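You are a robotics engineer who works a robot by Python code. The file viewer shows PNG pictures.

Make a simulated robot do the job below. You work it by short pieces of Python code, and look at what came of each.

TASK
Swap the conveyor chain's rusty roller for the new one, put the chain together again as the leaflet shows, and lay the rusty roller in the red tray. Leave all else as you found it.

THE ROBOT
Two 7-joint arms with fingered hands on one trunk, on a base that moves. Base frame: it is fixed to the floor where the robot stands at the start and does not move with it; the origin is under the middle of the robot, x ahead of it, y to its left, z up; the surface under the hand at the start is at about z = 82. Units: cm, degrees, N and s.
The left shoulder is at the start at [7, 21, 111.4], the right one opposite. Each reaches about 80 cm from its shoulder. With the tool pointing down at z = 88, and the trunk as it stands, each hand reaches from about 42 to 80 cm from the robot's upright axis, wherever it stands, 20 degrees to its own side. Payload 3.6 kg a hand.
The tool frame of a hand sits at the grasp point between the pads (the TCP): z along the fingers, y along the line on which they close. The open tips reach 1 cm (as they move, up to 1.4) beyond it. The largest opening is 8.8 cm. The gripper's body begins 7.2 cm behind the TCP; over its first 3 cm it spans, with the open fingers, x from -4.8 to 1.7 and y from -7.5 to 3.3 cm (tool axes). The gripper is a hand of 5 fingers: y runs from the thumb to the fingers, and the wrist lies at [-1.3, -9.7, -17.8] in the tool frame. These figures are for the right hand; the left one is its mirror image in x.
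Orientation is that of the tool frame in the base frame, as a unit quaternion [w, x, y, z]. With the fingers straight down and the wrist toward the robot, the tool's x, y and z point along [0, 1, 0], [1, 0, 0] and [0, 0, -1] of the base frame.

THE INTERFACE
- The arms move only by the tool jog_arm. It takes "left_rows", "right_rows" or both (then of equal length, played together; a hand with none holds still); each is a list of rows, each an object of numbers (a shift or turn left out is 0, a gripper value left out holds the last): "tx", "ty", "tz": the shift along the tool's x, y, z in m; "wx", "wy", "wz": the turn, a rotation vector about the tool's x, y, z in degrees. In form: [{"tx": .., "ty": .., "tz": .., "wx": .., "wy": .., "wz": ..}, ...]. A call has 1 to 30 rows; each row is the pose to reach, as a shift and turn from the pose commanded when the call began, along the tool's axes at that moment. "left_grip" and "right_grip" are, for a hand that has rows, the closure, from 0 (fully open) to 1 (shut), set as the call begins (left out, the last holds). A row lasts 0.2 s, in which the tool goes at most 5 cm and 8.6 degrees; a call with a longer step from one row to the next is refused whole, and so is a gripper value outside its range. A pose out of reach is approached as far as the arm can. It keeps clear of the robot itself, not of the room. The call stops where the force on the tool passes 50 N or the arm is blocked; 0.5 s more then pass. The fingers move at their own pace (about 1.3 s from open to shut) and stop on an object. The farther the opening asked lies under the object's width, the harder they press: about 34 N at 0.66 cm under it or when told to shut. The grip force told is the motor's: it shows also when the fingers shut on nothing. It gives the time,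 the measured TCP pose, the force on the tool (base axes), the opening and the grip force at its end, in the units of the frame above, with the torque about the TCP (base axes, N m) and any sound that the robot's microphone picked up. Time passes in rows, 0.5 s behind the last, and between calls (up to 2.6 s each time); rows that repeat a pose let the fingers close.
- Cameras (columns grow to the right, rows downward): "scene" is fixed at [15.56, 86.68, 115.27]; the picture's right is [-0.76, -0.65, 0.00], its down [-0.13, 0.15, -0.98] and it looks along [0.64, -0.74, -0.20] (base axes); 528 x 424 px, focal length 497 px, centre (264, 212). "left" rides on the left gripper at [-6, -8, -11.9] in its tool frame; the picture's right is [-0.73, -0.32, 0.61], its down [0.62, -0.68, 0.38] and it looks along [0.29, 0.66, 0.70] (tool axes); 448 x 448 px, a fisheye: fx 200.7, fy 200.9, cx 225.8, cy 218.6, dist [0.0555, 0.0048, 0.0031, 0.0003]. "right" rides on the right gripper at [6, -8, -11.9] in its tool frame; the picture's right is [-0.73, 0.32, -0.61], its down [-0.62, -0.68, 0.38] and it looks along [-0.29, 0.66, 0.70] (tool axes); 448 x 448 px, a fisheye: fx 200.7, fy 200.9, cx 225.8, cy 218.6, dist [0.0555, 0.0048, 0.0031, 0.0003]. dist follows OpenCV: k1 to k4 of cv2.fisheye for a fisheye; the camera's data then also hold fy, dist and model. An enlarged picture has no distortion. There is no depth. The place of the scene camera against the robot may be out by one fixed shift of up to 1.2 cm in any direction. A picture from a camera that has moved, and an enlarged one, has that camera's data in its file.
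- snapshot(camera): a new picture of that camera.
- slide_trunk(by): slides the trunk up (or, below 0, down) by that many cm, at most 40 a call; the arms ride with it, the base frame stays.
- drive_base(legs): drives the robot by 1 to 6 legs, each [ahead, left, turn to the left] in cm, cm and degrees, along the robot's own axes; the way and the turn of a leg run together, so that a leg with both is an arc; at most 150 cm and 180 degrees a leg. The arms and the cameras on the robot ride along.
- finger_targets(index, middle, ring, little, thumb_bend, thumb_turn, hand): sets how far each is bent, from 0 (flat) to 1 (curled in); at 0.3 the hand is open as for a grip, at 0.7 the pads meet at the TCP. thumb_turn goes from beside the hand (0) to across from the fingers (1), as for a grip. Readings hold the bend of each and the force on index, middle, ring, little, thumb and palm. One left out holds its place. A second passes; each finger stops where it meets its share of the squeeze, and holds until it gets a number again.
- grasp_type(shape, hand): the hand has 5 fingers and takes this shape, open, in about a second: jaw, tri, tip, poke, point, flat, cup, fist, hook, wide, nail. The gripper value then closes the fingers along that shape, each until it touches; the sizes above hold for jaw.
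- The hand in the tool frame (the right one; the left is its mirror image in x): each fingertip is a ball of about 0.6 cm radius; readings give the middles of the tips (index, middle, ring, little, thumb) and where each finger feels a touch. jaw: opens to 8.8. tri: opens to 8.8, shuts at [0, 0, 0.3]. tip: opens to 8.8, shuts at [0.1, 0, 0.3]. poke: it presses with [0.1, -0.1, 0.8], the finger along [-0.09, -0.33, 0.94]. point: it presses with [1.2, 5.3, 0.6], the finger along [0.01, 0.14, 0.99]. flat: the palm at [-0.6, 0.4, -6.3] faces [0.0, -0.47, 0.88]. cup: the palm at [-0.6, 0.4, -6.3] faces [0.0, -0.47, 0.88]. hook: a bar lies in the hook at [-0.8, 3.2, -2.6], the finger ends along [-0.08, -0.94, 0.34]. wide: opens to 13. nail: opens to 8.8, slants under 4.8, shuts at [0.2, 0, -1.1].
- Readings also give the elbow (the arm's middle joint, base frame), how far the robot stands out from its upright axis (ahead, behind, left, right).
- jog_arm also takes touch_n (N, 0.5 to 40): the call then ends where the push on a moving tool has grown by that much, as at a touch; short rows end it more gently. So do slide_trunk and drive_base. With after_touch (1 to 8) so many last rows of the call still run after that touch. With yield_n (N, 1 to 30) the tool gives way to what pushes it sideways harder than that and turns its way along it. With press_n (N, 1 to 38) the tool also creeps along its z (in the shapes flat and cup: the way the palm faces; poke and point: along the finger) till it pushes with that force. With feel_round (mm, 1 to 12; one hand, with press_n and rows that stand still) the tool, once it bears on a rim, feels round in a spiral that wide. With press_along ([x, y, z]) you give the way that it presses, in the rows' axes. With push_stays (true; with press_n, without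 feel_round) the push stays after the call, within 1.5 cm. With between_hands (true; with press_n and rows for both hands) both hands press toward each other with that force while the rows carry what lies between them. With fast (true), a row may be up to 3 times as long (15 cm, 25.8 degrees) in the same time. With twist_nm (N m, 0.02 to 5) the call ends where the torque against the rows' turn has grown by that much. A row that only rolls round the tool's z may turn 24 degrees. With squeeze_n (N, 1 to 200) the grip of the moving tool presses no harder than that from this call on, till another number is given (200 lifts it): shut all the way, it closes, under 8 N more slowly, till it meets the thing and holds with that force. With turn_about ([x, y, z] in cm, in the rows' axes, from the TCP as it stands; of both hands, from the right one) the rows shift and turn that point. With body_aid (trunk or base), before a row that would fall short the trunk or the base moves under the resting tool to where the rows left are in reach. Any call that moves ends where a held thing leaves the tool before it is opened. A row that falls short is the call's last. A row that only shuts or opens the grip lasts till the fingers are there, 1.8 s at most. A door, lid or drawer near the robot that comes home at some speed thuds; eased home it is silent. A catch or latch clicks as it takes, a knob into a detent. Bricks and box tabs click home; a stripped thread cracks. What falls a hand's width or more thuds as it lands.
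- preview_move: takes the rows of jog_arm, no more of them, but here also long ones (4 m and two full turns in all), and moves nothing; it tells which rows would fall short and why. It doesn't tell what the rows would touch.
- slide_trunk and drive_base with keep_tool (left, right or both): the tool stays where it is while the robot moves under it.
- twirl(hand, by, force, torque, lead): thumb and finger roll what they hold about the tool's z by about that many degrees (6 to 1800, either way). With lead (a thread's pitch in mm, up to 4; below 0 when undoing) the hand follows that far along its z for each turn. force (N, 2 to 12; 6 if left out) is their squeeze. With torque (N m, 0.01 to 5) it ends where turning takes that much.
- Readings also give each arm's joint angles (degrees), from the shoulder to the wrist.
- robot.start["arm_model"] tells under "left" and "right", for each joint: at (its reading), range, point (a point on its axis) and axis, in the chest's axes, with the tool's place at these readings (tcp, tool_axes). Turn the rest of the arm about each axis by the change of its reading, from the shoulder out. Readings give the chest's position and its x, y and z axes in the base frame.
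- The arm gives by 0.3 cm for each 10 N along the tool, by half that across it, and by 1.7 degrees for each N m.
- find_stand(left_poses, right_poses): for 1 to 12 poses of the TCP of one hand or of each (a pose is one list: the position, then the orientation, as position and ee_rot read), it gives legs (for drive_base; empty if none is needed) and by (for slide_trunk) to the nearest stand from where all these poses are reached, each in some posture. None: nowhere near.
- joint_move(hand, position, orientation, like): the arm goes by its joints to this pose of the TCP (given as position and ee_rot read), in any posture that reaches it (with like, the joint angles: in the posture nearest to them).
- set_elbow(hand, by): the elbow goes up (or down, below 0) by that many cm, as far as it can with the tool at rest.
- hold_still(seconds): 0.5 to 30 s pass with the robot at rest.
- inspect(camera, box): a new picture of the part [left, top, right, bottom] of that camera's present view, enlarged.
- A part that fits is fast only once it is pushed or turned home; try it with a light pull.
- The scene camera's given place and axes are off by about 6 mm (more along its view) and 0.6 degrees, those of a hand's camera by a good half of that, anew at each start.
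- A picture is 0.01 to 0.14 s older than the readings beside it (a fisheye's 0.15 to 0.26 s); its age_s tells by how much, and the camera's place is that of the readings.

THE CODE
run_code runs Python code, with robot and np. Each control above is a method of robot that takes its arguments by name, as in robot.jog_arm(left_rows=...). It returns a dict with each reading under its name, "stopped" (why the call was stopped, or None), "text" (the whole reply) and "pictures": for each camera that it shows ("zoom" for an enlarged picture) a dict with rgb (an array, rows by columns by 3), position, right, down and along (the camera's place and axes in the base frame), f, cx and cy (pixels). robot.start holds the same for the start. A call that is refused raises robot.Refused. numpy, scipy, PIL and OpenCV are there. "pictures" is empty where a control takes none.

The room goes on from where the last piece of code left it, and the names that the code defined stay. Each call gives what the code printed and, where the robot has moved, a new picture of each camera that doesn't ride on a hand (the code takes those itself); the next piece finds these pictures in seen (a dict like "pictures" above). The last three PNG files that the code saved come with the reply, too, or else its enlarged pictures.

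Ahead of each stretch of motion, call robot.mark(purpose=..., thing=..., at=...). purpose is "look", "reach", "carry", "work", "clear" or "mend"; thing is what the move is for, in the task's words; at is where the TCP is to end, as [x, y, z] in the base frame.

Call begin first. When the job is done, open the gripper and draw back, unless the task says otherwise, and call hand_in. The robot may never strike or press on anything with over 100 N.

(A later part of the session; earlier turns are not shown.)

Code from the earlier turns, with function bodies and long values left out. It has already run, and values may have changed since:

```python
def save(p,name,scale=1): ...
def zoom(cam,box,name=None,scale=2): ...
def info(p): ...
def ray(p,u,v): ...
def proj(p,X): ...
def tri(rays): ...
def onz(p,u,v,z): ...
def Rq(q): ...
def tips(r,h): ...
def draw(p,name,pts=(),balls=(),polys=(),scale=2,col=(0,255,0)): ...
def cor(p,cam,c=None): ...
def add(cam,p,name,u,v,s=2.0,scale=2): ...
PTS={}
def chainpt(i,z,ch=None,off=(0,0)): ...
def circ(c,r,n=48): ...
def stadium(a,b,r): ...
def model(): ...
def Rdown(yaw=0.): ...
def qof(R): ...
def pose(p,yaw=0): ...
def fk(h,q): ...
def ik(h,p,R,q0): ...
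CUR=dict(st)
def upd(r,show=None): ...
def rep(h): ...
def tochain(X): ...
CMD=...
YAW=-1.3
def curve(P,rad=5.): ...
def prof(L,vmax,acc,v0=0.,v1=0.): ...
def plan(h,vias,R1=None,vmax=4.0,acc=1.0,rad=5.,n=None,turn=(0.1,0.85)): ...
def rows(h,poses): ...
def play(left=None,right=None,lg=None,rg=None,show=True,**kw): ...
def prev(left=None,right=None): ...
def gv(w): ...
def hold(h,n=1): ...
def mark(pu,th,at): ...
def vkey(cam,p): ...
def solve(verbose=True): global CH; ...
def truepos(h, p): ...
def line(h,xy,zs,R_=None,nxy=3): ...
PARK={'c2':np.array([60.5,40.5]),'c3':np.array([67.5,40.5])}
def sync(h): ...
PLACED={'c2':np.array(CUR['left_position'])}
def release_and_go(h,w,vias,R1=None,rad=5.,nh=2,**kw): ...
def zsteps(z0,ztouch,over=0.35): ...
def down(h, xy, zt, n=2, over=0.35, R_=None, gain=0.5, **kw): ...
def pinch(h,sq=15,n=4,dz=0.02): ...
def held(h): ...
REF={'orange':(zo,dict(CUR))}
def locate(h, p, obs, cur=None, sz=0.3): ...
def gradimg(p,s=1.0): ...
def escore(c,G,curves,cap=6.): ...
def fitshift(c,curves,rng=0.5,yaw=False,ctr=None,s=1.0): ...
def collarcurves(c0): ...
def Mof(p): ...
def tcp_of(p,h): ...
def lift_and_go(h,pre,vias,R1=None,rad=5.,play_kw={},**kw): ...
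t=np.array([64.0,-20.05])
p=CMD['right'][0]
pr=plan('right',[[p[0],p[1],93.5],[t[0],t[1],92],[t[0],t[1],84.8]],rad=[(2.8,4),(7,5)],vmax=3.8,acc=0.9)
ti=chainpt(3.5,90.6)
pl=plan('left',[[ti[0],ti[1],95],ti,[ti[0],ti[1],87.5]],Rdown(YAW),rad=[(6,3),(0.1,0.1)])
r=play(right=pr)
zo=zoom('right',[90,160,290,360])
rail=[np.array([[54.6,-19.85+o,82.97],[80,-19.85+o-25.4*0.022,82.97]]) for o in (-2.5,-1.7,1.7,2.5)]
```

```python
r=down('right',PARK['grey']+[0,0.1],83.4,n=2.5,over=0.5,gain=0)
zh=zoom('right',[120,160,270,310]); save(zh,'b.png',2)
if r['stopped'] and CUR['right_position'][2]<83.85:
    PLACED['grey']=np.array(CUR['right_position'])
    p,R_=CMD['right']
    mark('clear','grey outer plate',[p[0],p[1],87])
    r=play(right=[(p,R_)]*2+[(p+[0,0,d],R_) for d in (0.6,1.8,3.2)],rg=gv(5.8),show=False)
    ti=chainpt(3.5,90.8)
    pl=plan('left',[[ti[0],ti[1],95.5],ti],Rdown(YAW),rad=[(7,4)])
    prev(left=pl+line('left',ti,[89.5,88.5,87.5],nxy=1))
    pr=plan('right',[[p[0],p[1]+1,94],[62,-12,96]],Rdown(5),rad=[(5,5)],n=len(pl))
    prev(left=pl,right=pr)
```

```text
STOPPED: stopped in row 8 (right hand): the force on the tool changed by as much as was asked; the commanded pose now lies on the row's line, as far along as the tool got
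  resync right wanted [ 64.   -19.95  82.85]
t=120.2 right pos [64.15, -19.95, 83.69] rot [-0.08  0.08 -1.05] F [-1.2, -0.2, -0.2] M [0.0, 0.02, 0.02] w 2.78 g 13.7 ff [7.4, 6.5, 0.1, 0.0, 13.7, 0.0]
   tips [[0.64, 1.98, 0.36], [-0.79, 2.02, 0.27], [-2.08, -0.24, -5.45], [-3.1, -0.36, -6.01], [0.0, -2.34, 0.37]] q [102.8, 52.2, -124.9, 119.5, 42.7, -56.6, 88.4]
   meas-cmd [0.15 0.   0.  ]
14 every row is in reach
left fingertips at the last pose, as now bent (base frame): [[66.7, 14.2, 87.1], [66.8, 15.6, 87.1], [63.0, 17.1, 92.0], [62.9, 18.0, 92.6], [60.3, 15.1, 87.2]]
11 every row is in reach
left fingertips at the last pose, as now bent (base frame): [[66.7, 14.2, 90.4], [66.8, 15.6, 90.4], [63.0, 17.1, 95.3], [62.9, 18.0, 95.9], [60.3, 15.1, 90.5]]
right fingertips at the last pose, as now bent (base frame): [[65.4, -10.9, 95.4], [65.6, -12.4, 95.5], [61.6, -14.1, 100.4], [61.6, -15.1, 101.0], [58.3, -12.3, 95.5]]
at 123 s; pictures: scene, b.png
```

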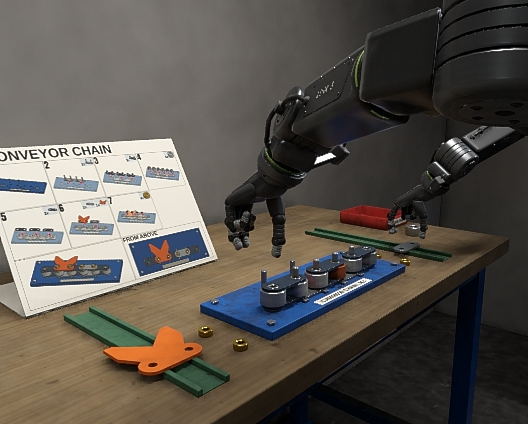

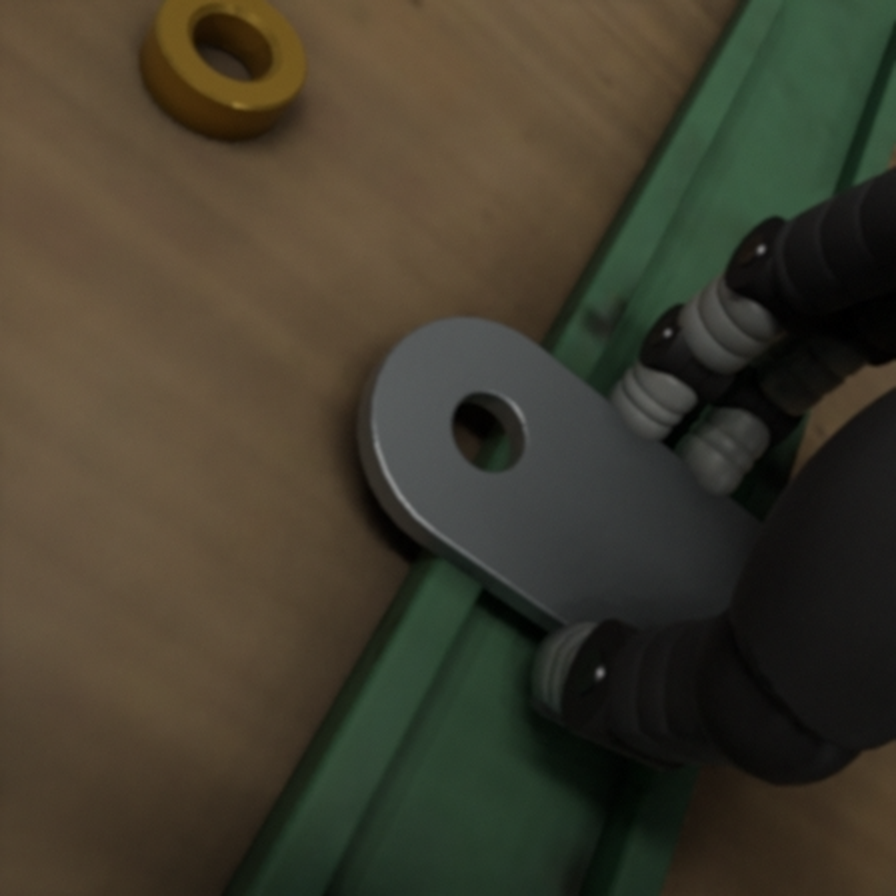

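```python
def stad_curves(pa,pb,r=1.76,hole=None):
    s=stadium(pa,pb,r); a,b=s[:24],s[24:]
    cs=[a,b,np.linspace(a[-1],b[0],30),np.linspace(b[-1],a[0],30)]
    if hole: cs+=[circ(pa,hole,40),circ(pb,hole,40)]
    return cs
def drawc(p,name,curves,**kw):
    draw(p,name,polys=[np.vstack([c_,c_[::-1]]) for c_ in curves],**kw)
mark('reach','middle inner plate',chainpt(3.5,87.6))
r=play(left=pl)
zh=zoom('left',[178,160,328,310]); c=cor(zh,'left')
x,sc,cs=fitshift(c,stad_curves(chainpt(3,87.55),chainpt(4,87.55),hole=1.0),yaw=True,ctr=chainpt(3.5,87.55)); drawc(c,'a.png',cs)
T_=tcp_of(zh,'left')[0]; print(x.round(2),sc,T_.round(2),'plate-TCP',(chainpt(3.5,0)[:2]+x[:2]-T_[:2]).round(2))
```

```text
t=125.8 left pos [63.59, 15.02, 90.81] rot [ 0.08  0.08 -1.3 ] F [0.0, 0.0, 0.3] M [0.0, 0.03, -0.02] w 5.3 g 0.1 ff [0.0, 0.0, 0.0, 0.1, 0.0, 0.0]
   tips [[-0.68, 3.24, 0.3], [0.68, 3.24, 0.39], [2.07, -0.53, -4.57], [2.99, -0.66, -5.2], [0.04, -3.27, 0.21]] q [-53.0, 143.0, 40.4, 123.0, 57.2, -49.6, 97.2]
   meas-cmd [0.05 0.14 0.01]
[ 0.01 -0.09 -0.22] 0.3419536721084561 [63.57 14.94 90.89] plate-TCP [-0.01 -0.15]
at 126 s; pictures: scene, a.png
```

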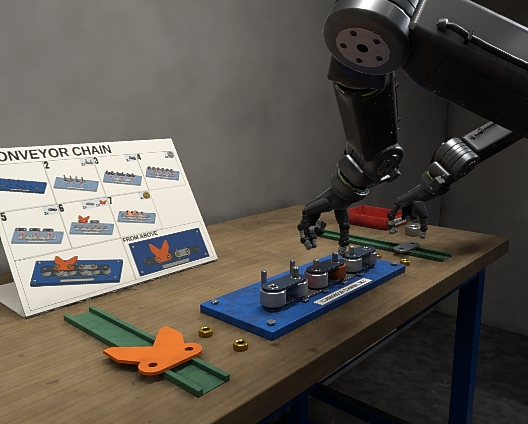

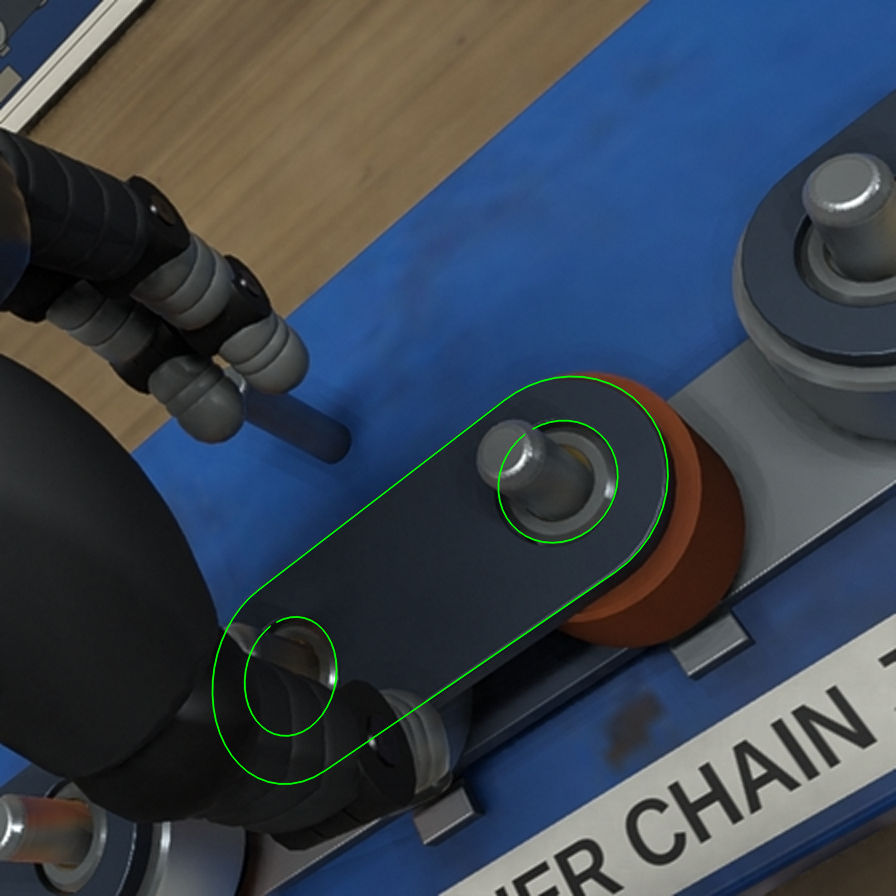

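```python
print('post',tochain(onz(c,333/2,443/2,83.58)))
p,R_=CMD['left']
r=play(left=line('left',p[:2]+[0,-0.12],[90.3,89.8,89.3,88.8,88.3,87.9,87.65,87.55]),touch_n=3)
if not r['stopped']:
    r=pinch('left',14,dz=0)
    zh=zoom('left',[178,160,328,310]); save(zh,'a.png',2); REF['inner']=(zh,dict(CUR))
    zs_=zoom('scene',[288,230,368,294]); draw(cor(zs_,'scene'),'b.png',balls=[(t_,0.6) for t_ in tips(CUR,'left')[[0,1,4]]])
    if held('left') and abs(CUR['left_position'][2]-87.58)<0.22:
        mark('carry','middle inner plate',[61,37,96])
        p,R_=CMD['left']
        r=play(left=[(p+[0,0,d],R_) for d in (0.12,0.3,0.55,0.9,1.35,1.85,2.35,2.85)],touch_n=10)
        zs_=zoom('scene',[288,222,368,286]); save(zs_,'c.png',2)
```

```text
post [6.32813643 1.77153983]
t=127.8 left pos [63.53, 14.85, 87.55] rot [ 0.08  0.08 -1.3 ] F [0.0, 0.4, 0.5] M [-0.01, -0.03, -0.03] w 5.3 g 0.1 ff [0.1, 0.0, 0.0, 0.0, 0.0, 0.1]
   tips [[-0.68, 3.24, 0.3], [0.68, 3.24, 0.39], [2.07, -0.53, -4.57], [2.99, -0.66, -5.2], [0.04, -3.27, 0.21]] q [-58.5, 143.8, 40.0, 121.9, 50.5, -49.8, 101.6]
   meas-cmd [-0.01  0.09  0.  ]
t=129.8 left pos [63.51, 14.84, 87.54] rot [ 0.    0.16 -1.13] F [0.1, -0.1, 0.5] M [0.0, -0.01, 0.02] w 2.87 g 14.0 ff [6.8, 6.8, 0.0, 0.1, 13.5, 0.0]
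   tips [[-0.82, 2.06, 0.34], [0.71, 1.95, 0.31], [2.06, -0.66, -5.18], [3.05, -0.77, -5.75], [0.02, -2.29, 0.19]] q [-58.5, 143.9, 40.0, 122.0, 50.4, -49.8, 101.7]
   meas-cmd [-0.03  0.08 -0.01]
t=131.9 left pos [63.62, 14.82, 90.43] rot [ 0.    0.16 -1.13] F [-0.3, -0.1, -0.8] M [-0.01, -0.01, -0.02] w 2.87 g 14.0 ff [7.0, 6.8, 0.1, 0.0, 13.7, 0.0]
   tips [[-0.82, 2.06, 0.34], [0.71, 1.95, 0.31], [2.07, -0.49, -5.32], [3.04, -0.59, -5.85], [0.02, -2.29, 0.19]] q [-53.7, 143.2, 40.3, 122.9, 56.2, -49.6, 98.0]
   meas-cmd [0.08 0.06 0.03]
at 132 s; pictures: scene, a.png, b.png, c.png
```

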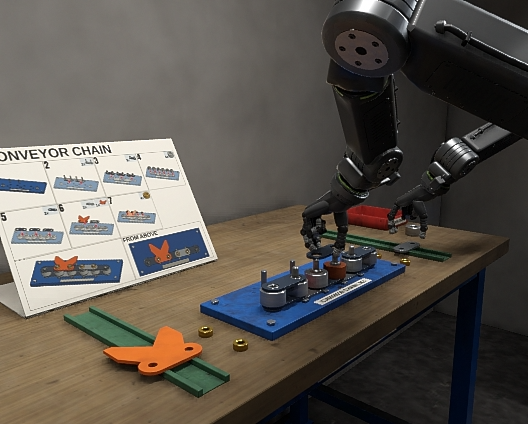

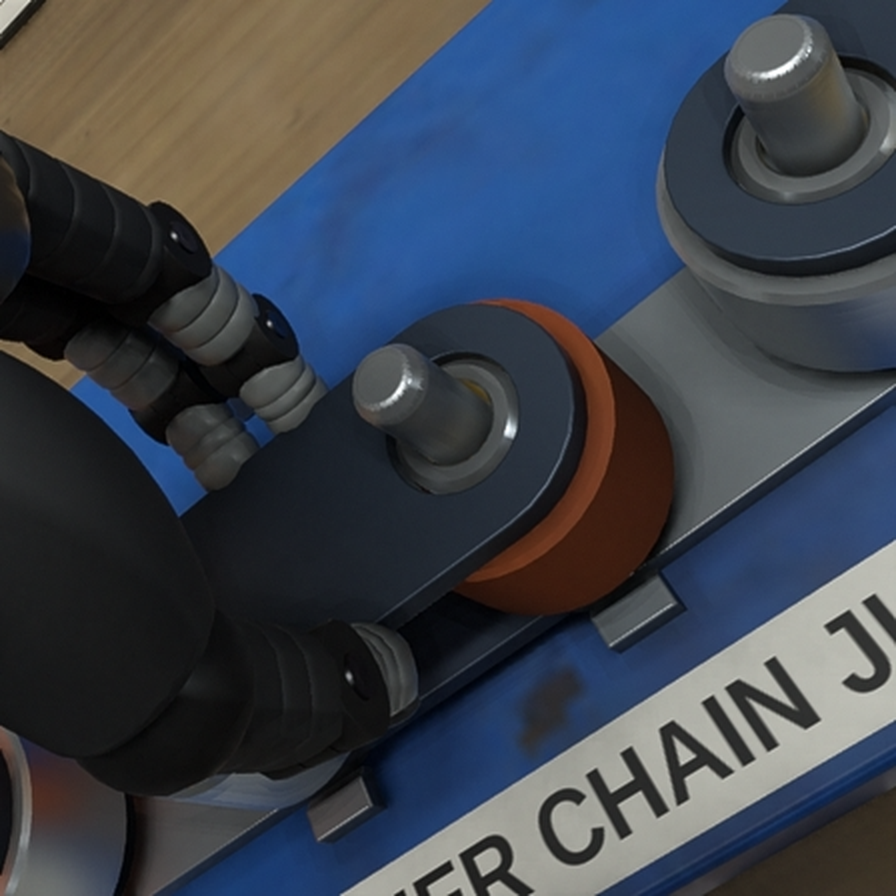

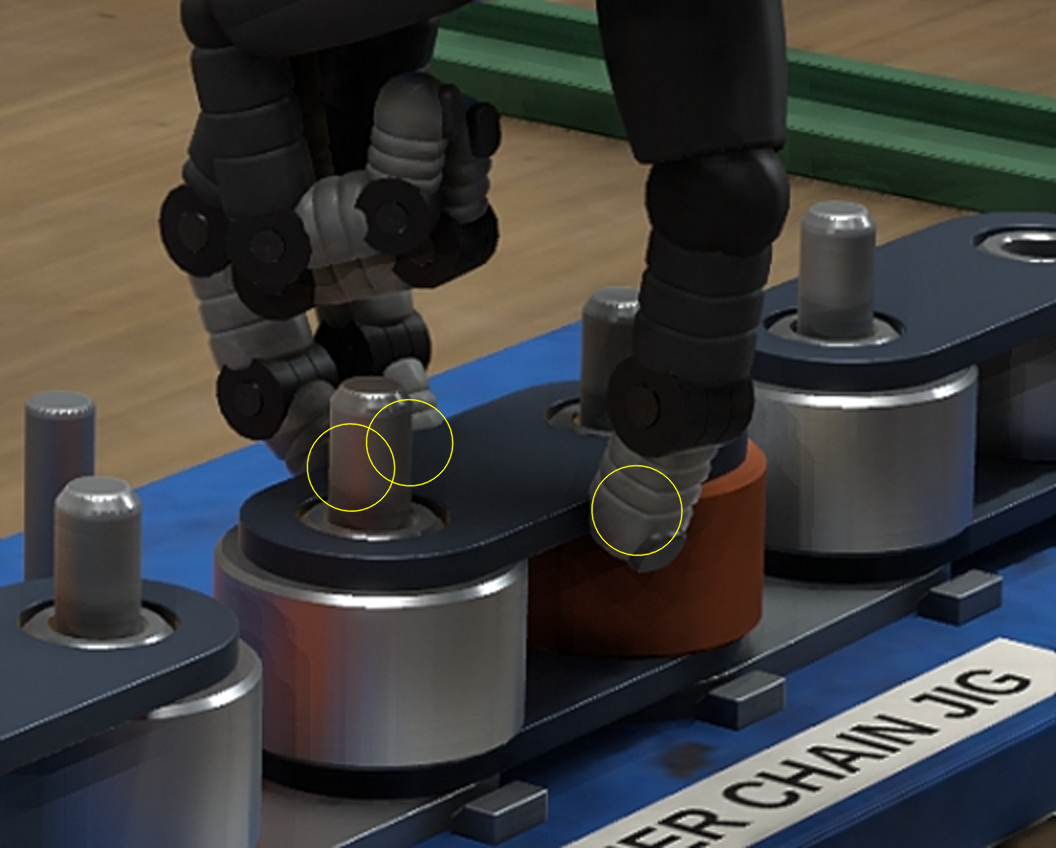

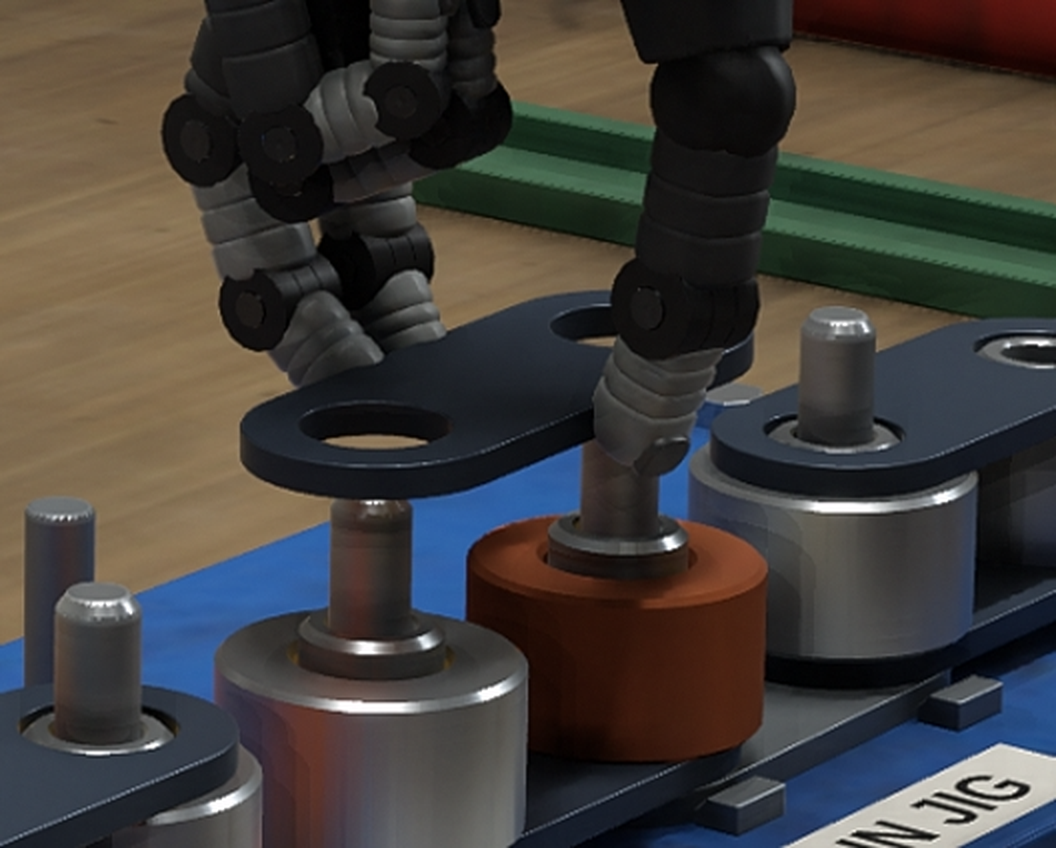

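```python
p=CMD['left'][0]; q=CMD['right'][0]
tr_=chainpt(4,91.2,off=(0,0.1)); YR=12
pr=plan('right',[[q[0],q[1],95],[tr_[0],tr_[1],96],tr_],Rdown(YR),rad=[(6,6),(7,4)])
pl=plan('left',[[p[0],p[1],94],[61.5,36,96]],rad=[(3,5)],vmax=3.5,acc=0.9)
print(len(pl),len(pr))
prev(left=pl,right=pr)
prev(left=pl,right=pr+[(np.array([tr_[0],tr_[1],z]),Rdown(YR)) for z in (89.5,88,86.2)])
```

```text
12 15
15 every row is in reach
left fingertips at the last pose, as now bent (base frame): [[63.5, 35.3, 95.6], [63.5, 36.8, 95.6], [61.0, 38.2, 101.3], [61.0, 39.1, 101.8], [59.2, 36.2, 95.7]]
right fingertips at the last pose, as now bent (base frame): [[66.7, 13.6, 90.6], [67.0, 12.1, 90.7], [63.3, 10.0, 95.6], [63.4, 9.0, 96.2], [59.8, 11.4, 90.7]]
18 every row is in reach
left fingertips at the last pose, as now bent (base frame): [[63.5, 35.3, 95.6], [63.5, 36.8, 95.6], [61.0, 38.2, 101.3], [61.0, 39.1, 101.8], [59.2, 36.2, 95.7]]
right fingertips at the last pose, as now bent (base frame): [[66.7, 13.6, 85.6], [67.0, 12.1, 85.7], [63.3, 10.0, 90.6], [63.4, 9.0, 91.2], [59.8, 11.4, 85.7]]
at 132 s; pictures: scene
```

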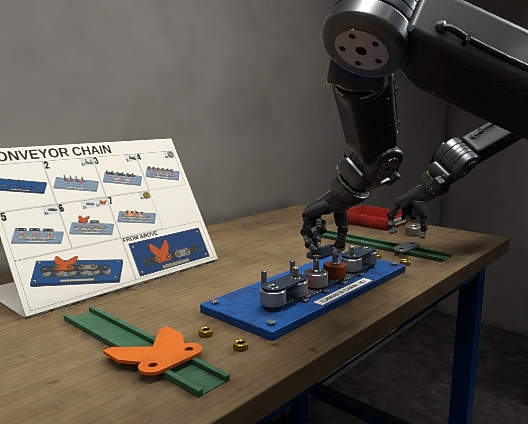

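```python
mark('reach','rusty roller',chainpt(4,86.3))
r=play(left=pl,right=pr,rg=gv(6.0))
zh=zoom('right',[130,180,260,310]); c=cor(zh,'right')
def rollercurves(c0): return [circ(c0,1.93,90),circ(np.array(c0)-[0,0,0.15],2.08,90)]
x,sc,cs=fitshift(c,[circ(chainpt(4,86.97),1.93,90),circ(chainpt(4,87.5),0.8,40)]); drawc(c,'a.png',cs)
T_=tcp_of(zh,'right')[0]; print(x.round(2),sc,T_.round(2),'roller-TCP',(chainpt(4,0)[:2]+x[:2]-T_[:2]).round(2))
zl_=zoom('left',[178,160,328,310]); save(zl_,'b.png',2)
```

```text
t=136.1 left pos [61.48, 36.13, 96.0] rot [ 0.    0.16 -1.13] F [-0.3, 0.2, -1.4] M [-0.04, 0.0, 0.01] w 2.82 g 14.6 ff [6.7, 7.0, 0.0, 0.1, 13.8, 0.0]
   tips [[-0.82, 2.06, 0.34], [0.54, 1.94, 0.32], [2.08, -0.42, -5.52], [3.15, -0.55, -6.0], [-0.05, -2.41, 0.32]] q [-19.8, 104.0, 16.9, 119.1, 75.8, -50.6, 41.9]
   meas-cmd [-0.02  0.13  0.  ]
t=136.1 right pos [63.44, 12.21, 91.05] rot [-0.24 -0.08 12.18] F [0.4, 0.2, 0.8] M [-0.02, 0.0, 0.0] w 6.12 g 0.1 ff [0.1, 0.1, 0.1, 0.0, 0.1, 0.0]
   tips [[0.71, 3.64, 0.39], [-0.86, 3.6, 0.31], [-2.08, -0.63, -4.62], [-3.06, -0.69, -5.26], [-0.04, -3.76, 0.34]] q [104.8, 1.0, -109.7, 94.4, 64.1, -66.1, 91.6]
   meas-cmd [-0.04  0.13 -0.15]
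[0.03 0.3 ] 0.2867281563675142 [63.45 12.17 91.23] roller-TCP [0.06 0.11]
at 136 s; pictures: scene, a.png, b.png
```

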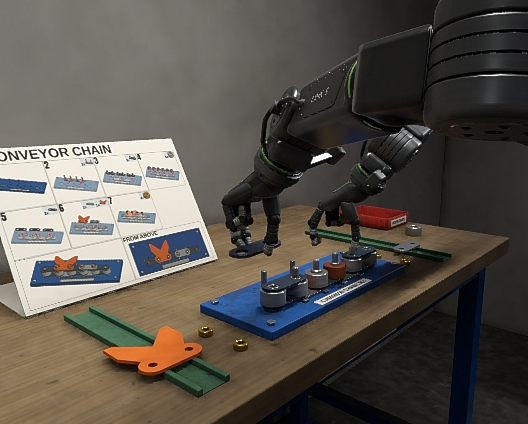

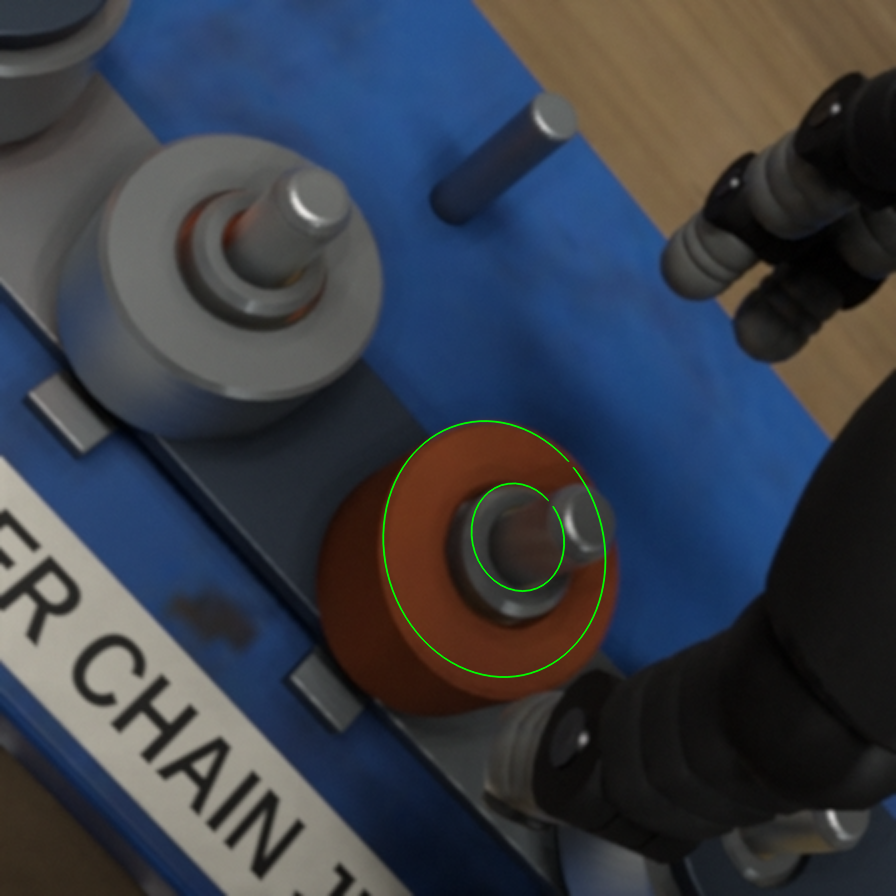

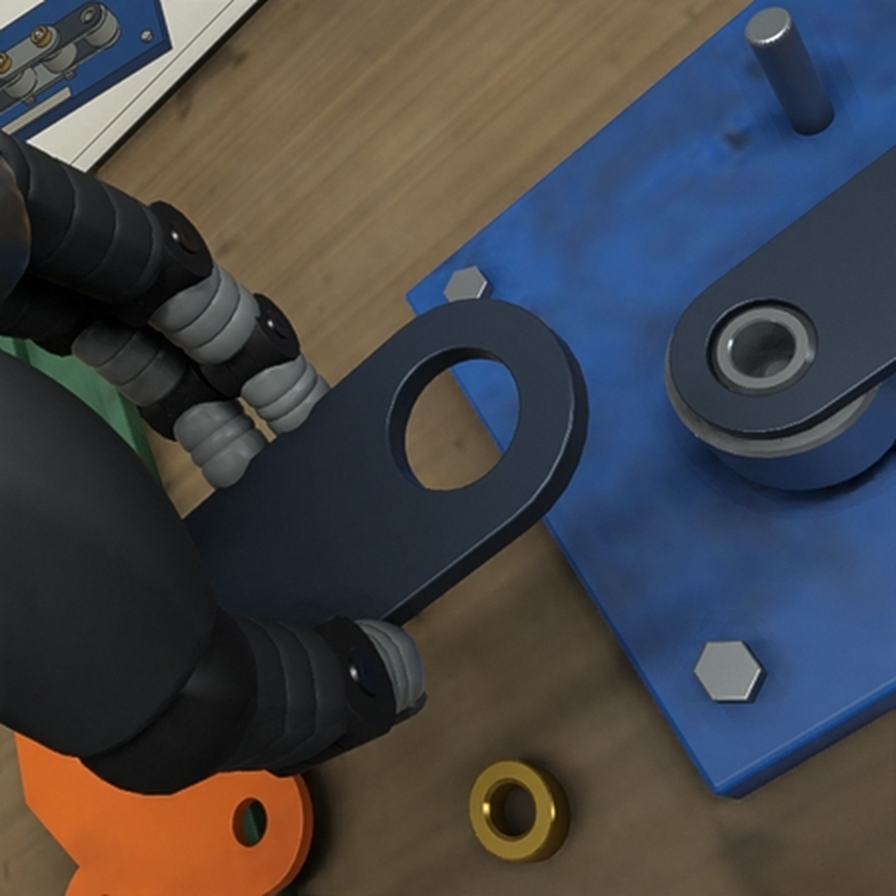

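```python
x,sc,cs=fitshift(c,[circ(chainpt(4,86.85),2.08,90)]); print(x.round(2),sc,'roller-TCP',(chainpt(4,0)[:2]+x[:2]-T_[:2]).round(2))
dxy=np.clip(chainpt(4,0)[:2]+x[:2]-T_[:2],-0.15,0.15)
p,R_=CMD['right']
r=play(right=line('right',p[:2]+dxy,[90.7,90.2,89.7,89.2,88.7,88.2,87.7,87.2,86.75,86.45,86.3]),touch_n=3)
if not r['stopped']:
    r=pinch('right',14,dz=0)
    zh=zoom('right',[130,180,260,310]); save(zh,'a.png',2); REF['rusty']=(zh,dict(CUR),CMD['right'][0].copy())
    if held('right'):
        mark('carry','rusty roller',[83.5,-42.3,84])
        p,R_=CMD['right']
        r=play(right=[(p+[0,0,d],R_) for d in (0.2,0.55,1.0,1.5,2.0,2.5,3.0,3.5,4.0,4.5,5.0)],touch_n=10)
        zs_=zoom('scene',[292,222,380,293]); save(zs_,'b.png',2)
```

```text
[0.03 0.11] 0.5547129924380322 roller-TCP [ 0.06 -0.08]
t=138.6 right pos [63.55, 12.04, 86.21] rot [-0.24 -0.08 12.18] F [0.2, -0.2, 0.2] M [-0.02, 0.0, 0.03] w 6.12 g 0.2 ff [0.0, 0.0, 0.1, 0.0, 0.0, 0.1]
   tips [[0.71, 3.64, 0.39], [-0.86, 3.6, 0.31], [-2.08, -0.63, -4.62], [-3.06, -0.69, -5.26], [-0.04, -3.76, 0.34]] q [100.4, -0.5, -113.7, 92.7, 59.0, -63.4, 94.9]
   meas-cmd [ 0.01  0.04 -0.09]
t=141.0 right pos [63.52, 12.07, 86.16] rot [-0.24 -0.08 12.09] F [1.3, -0.3, 1.1] M [-0.03, -0.04, 0.0] w 3.4 g 10.1 ff [5.0, 5.1, 0.1, 0.0, 8.8, 0.0]
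   tips [[0.83, 2.1, 0.3], [-0.66, 2.06, 0.27], [-2.11, -0.54, -5.24], [-3.02, -0.66, -5.69], [0.0, -2.72, 0.23]] q [100.4, -0.6, -113.7, 92.7, 58.9, -63.4, 95.0]
   meas-cmd [-0.02  0.07 -0.14]
t=143.6 right pos [63.39, 12.04, 91.02] rot [-0.16 -0.16 12.18] F [-0.2, 0.1, -4.1] M [0.02, -0.01, 0.02] w 3.2 g 13.6 ff [6.6, 6.5, 0.0, 0.0, 12.1, 0.1]
   tips [[0.85, 2.04, 0.38], [-0.66, 2.06, 0.27], [-2.12, -0.4, -5.51], [-3.09, -0.42, -5.89], [-0.05, -2.75, 0.35]] q [105.6, 1.1, -109.9, 94.7, 64.8, -65.8, 91.7]
   meas-cmd [-0.15  0.04 -0.28]
at 144 s; pictures: scene, a.png, b.png
```

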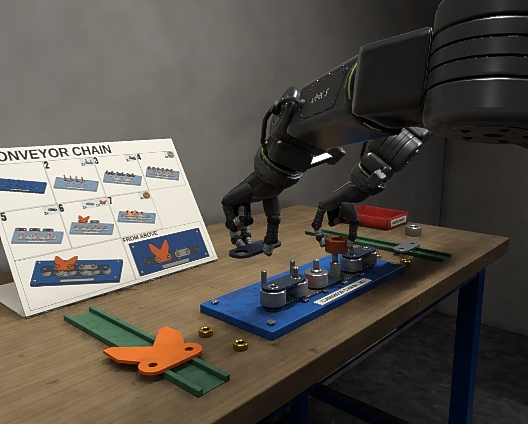

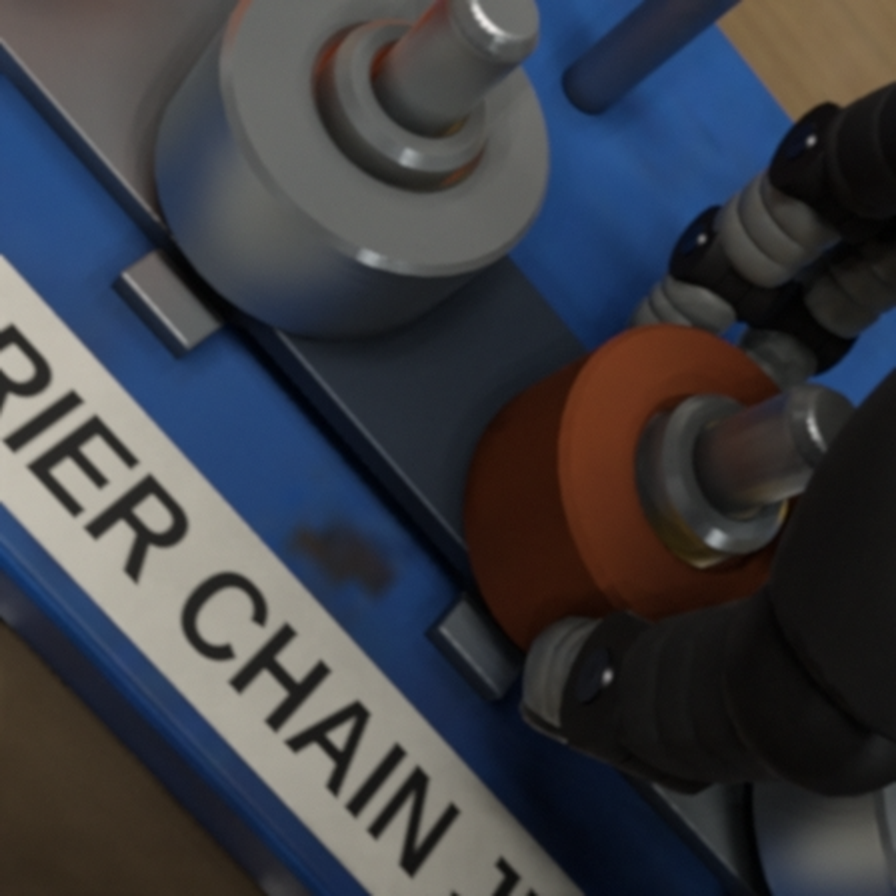

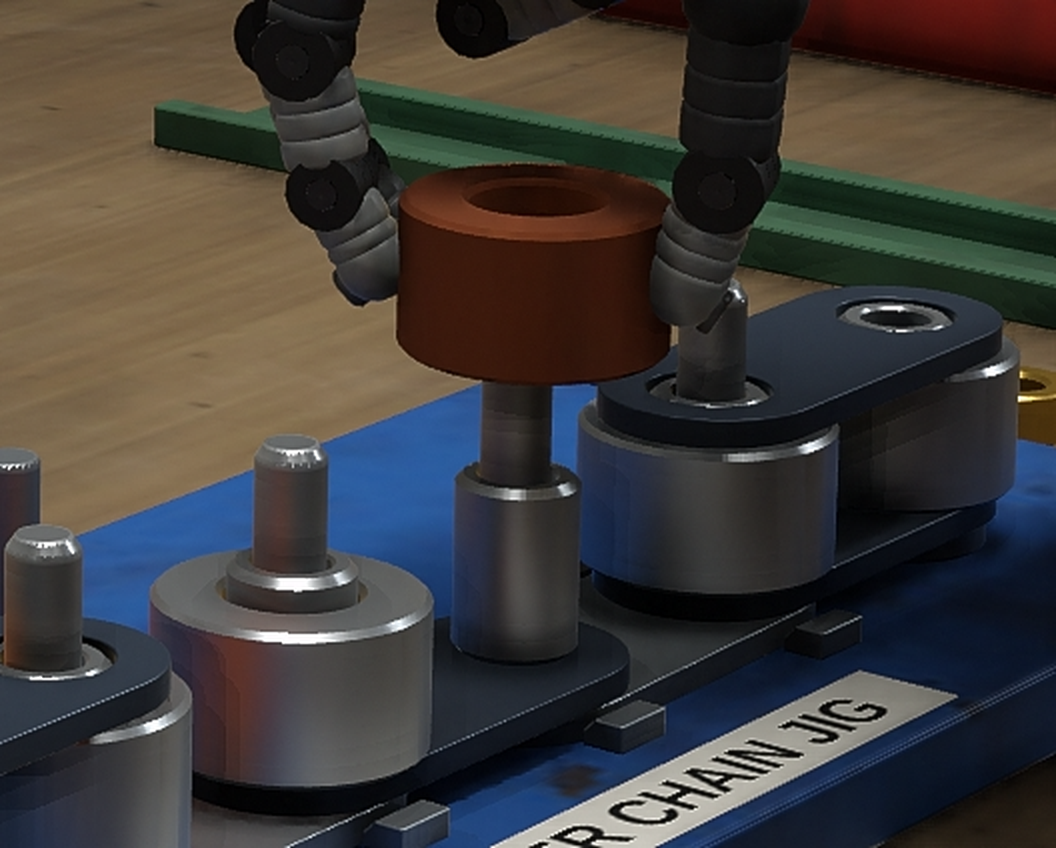

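```python
p,R_=CMD['right']; t=np.array([83.3,-42.3])
pr=plan('right',[[p[0],p[1],95],[t[0],t[1],93.5],[t[0],t[1],86.2]],Rdown(-8),rad=[(2.6,5),(8,5)],vmax=4.3,acc=0.9)
prev(right=pr+[(np.array([t[0],t[1],83.5]),Rdown(-8))])
r=play(right=pr)
zh=zoom('right',[110,150,310,350]); save(zh,'a.png',2)
zs_=zoom('scene',[330,175,430,255]); save(zs_,'b.png',2)
```

```text
22 every row is in reach
right fingertips at the last pose, as now bent (base frame): [[85.5, -41.7, 83.0], [85.4, -43.2, 83.1], [82.7, -44.2, 88.9], [82.6, -45.2, 89.3], [80.7, -41.8, 83.1]]
t=149.0 right pos [83.22, -42.24, 85.95] rot [-0.08 -0.08 -7.7 ] F [0.7, 0.7, -1.8] M [-0.06, 0.0, -0.01] w 3.19 g 14.4 ff [6.8, 6.7, 0.1, 0.1, 11.9, 0.0]
   tips [[0.85, 2.04, 0.38], [-0.69, 1.96, 0.29], [-2.12, -0.4, -5.51], [-3.09, -0.42, -5.89], [-0.05, -2.75, 0.35]] q [89.9, 42.9, -109.2, 45.6, 95.2, -39.5, 13.6]
   meas-cmd [-0.08  0.06 -0.25]
at 149 s; pictures: scene, a.png, b.png
```

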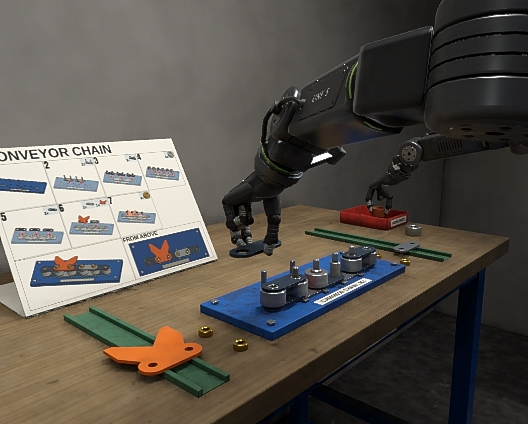

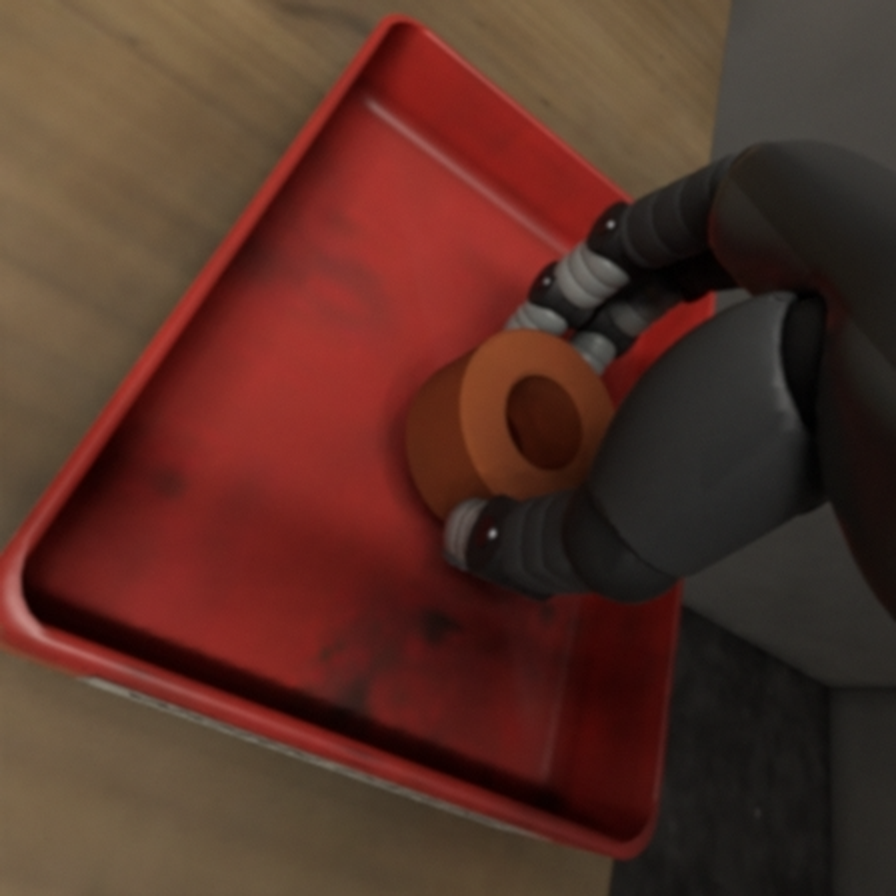

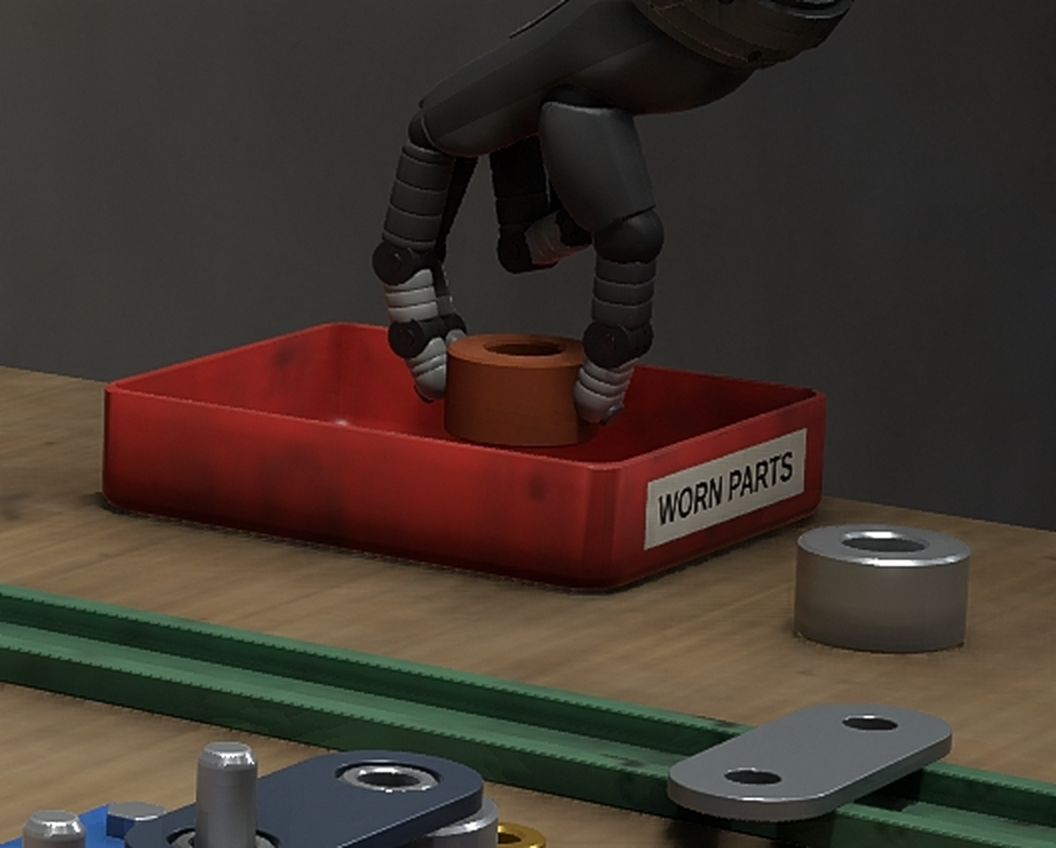

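```python
r=down('right',t,83.9,n=2.5,over=0.6,gain=0.5)
if r['stopped'] and CUR['right_position'][2]<84.4:
    p=CMD['right'][0]; tn=np.array([69.7,-35.9,87.0])
    mark('reach','new roller',[69.7,-35.9,83.6])
    r=release_and_go('right',6.0,[[p[0],p[1],91],[tn[0],tn[1],91],tn],Rdown(0),rad=[(3,4),(5,3.5)],nh=3)
    zh=zoom('right',[130,180,260,310]); c=cor(zh,'right'); zh_new=zh
    x,sc,cs=fitshift(c,[circ([69.7,-35.9,84.25],2.08,90),circ([69.7,-35.9,84.36],1.05,60)],rng=0.9); drawc(c,'a.png',cs)
    T_=tcp_of(zh,'right')[0]; print(x.round(2),sc,T_.round(2),'roller-TCP',(tn[:2]+x[:2]-T_[:2]).round(2))
    zs_=zoom('scene',[340,175,440,255]); save(zs_,'b.png',2)
```

```text
STOPPED: stopped in row 10 (right hand): the force on the tool changed by as much as was asked; the commanded pose now lies on the row's line, as far along as the tool got
  resync right wanted [ 83.3  -42.3   83.24]
t=151.4 right pos [83.47, -42.18, 84.0] rot [ 0.   -0.16 -7.7 ] F [-1.6, 0.0, -0.1] M [0.01, 0.01, 0.0] w 3.2 g 14.1 ff [7.0, 6.8, 0.0, 0.0, 12.4, 0.0]
   tips [[0.85, 2.04, 0.38], [-0.69, 1.96, 0.29], [-2.12, -0.4, -5.51], [-3.09, -0.42, -5.89], [-0.05, -2.75, 0.35]] q [86.8, 41.4, -107.8, 42.6, 95.9, -38.0, 12.0]
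   meas-cmd [0.17 0.12 0.  ]
t=155.8 right pos [69.8, -35.79, 87.04] rot [-0.24  0.08  0.  ] F [1.1, -0.8, 0.1] M [-0.03, -0.01, 0.02] w 6.25 g 0.1 ff [0.0, 0.0, 0.1, 0.0, 0.0, 0.0]
   tips [[0.65, 3.62, 0.39], [-0.7, 3.63, 0.33], [-2.15, -0.57, -4.69], [-2.98, -0.74, -5.16], [-0.01, -3.68, 0.37]] q [101.5, 68.2, -116.1, 99.5, 65.8, -44.1, 43.9]
   meas-cmd [0.1  0.11 0.04]
[ 0.23 -0.34] 0.3856969607834158 [ 69.89 -35.89  87.23] roller-TCP [ 0.05 -0.34]
at 156 s; pictures: scene, a.png, b.png
```

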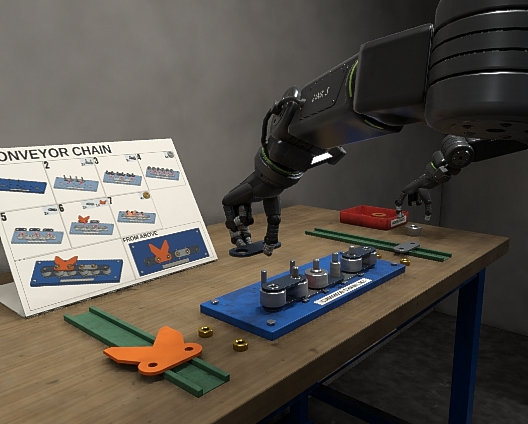

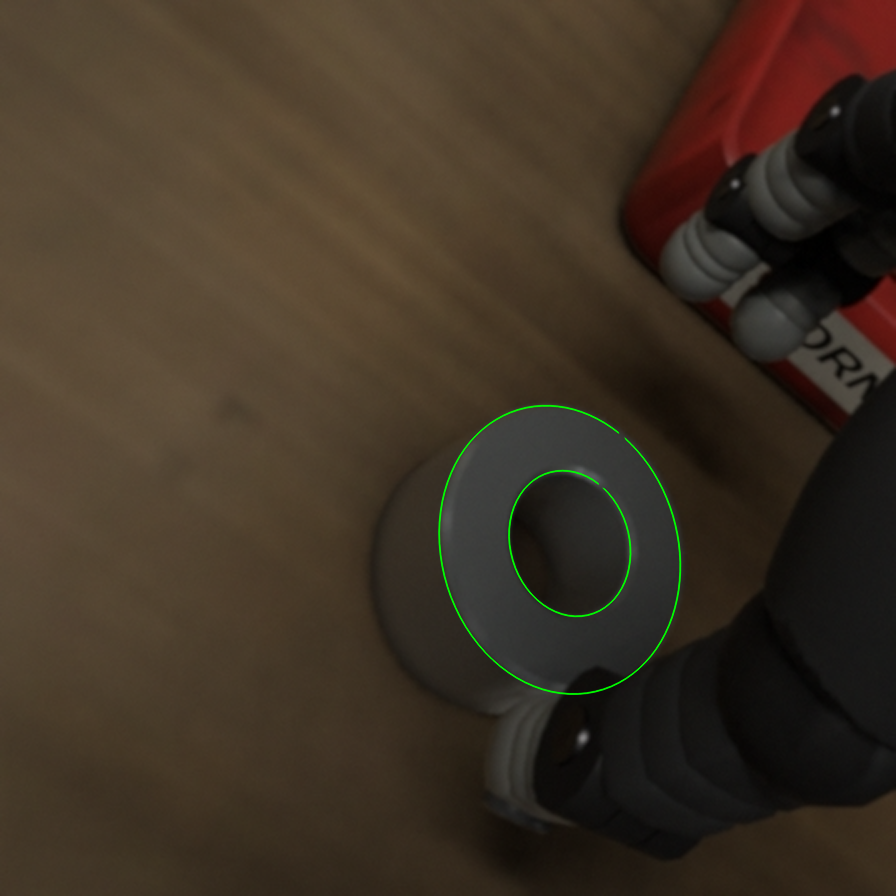

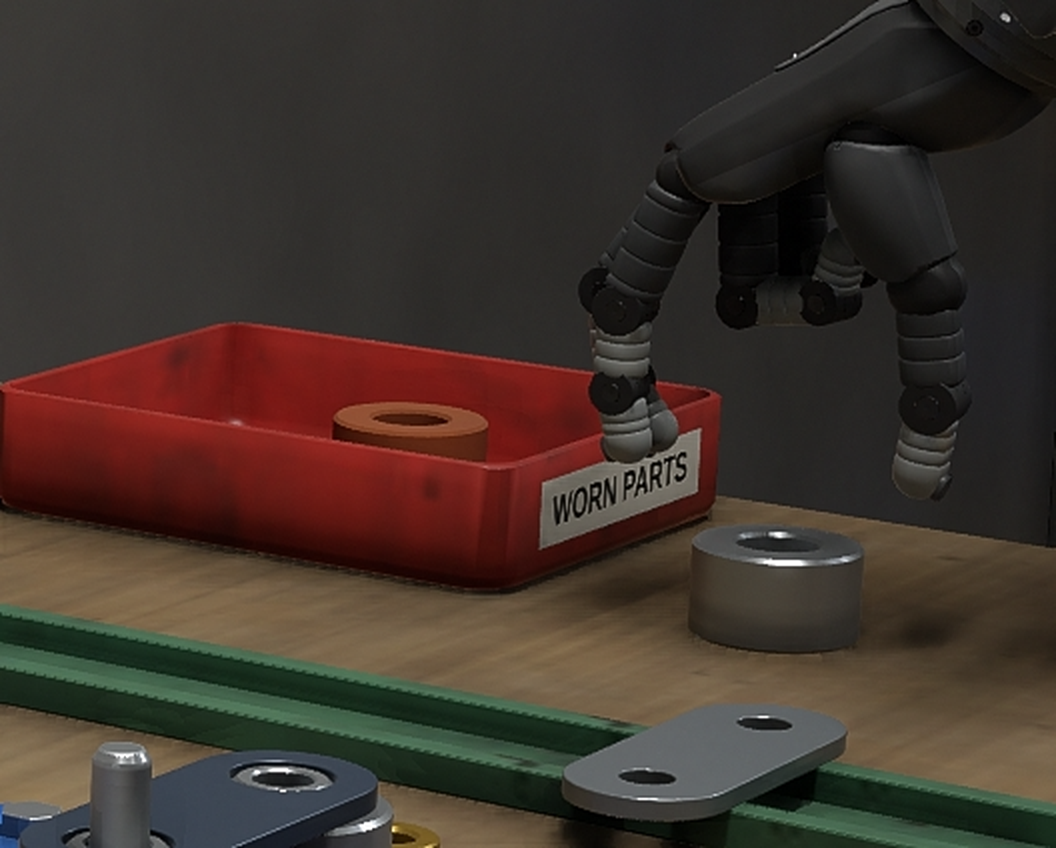

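```python
p,R_=CMD['right']; g=p[:2]+[-0.03,-0.3]
r=play(right=line('right',g,[86.5,85.7,84.9,84.3,83.85,83.62],nxy=2))
r=pinch('right',14,dz=0)
zh=zoom('right',[130,180,260,310]); c=cor(zh,'right'); T_=tcp_of(zh,'right')[0]
x,sc,cs=fitshift(c,[circ([T_[0],T_[1],84.25],2.08,90),circ([T_[0],T_[1],84.36],1.05,60)],rng=0.6); drawc(c,'b.png',cs); print('in hand',x.round(2),sc,T_.round(2))
REF['new']=(zh,dict(CUR))
if held('right'):
    p=CMD['right'][0]; t=chainpt(4,91.9,off=(0.05,0.05))
    mark('carry','new roller',chainpt(4,86.25))
    r=lift_and_go('right',(0.3,1.0),[[p[0],p[1],95],[t[0],t[1],96],t],Rdown(YR),rad=[(7,8),(7,3.8)],vmax=4.3,acc=0.9)
    zh=zoom('right',[100,150,260,310]); save(zh,'a.png',2)
    zs_=zoom('scene',[292,215,380,286]); save(zs_,'c.png',2)
```

```text
t=158.0 right pos [69.7, -36.07, 83.74] rot [-0.24  0.08  0.  ] F [0.1, -0.1, -0.4] M [-0.01, 0.05, 0.02] w 6.25 g 0.2 ff [0.0, 0.0, 0.1, 0.1, 0.1, 0.0]
   tips [[0.65, 3.62, 0.39], [-0.7, 3.63, 0.33], [-2.15, -0.57, -4.69], [-2.98, -0.74, -5.16], [-0.01, -3.68, 0.37]] q [96.8, 67.2, -116.5, 97.5, 62.0, -39.8, 46.5]
   meas-cmd [0.03 0.13 0.12]
t=160.4 right pos [69.62, -36.11, 83.7] rot [-0.32  0.    0.  ] F [0.0, 0.8, -0.9] M [-0.02, -0.04, -0.02] w 3.39 g 9.5 ff [5.0, 3.4, 0.0, 0.0, 8.0, 0.0]
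   tips [[0.78, 2.11, 0.36], [-0.64, 2.35, 0.25], [-2.09, -0.64, -5.2], [-3.02, -0.77, -5.68], [-0.01, -2.65, 0.25]] q [96.7, 67.2, -116.5, 97.4, 62.0, -39.7, 46.5]
   meas-cmd [-0.05  0.09  0.08]
in hand [-0.03 -0.1 ] 0.2532706798008166 [ 69.83 -36.18  83.8 ]
t=165.8 right pos [63.59, 12.23, 91.82] rot [ 0.16  0.   12.18] F [1.2, 0.3, -1.8] M [0.01, 0.01, 0.01] w 3.36 g 14.0 ff [6.7, 6.5, 0.0, 0.0, 12.6, 0.1]
   tips [[0.77, 2.21, 0.26], [-0.83, 2.19, 0.28], [-2.15, -0.48, -5.52], [-3.07, -0.53, -5.94], [0.04, -2.48, 0.2]] q [102.4, 2.4, -105.6, 94.4, 62.8, -69.2, 89.2]
   meas-cmd [ 0.06  0.2  -0.08]
at 166 s; pictures: scene, b.png, a.png, c.png
```

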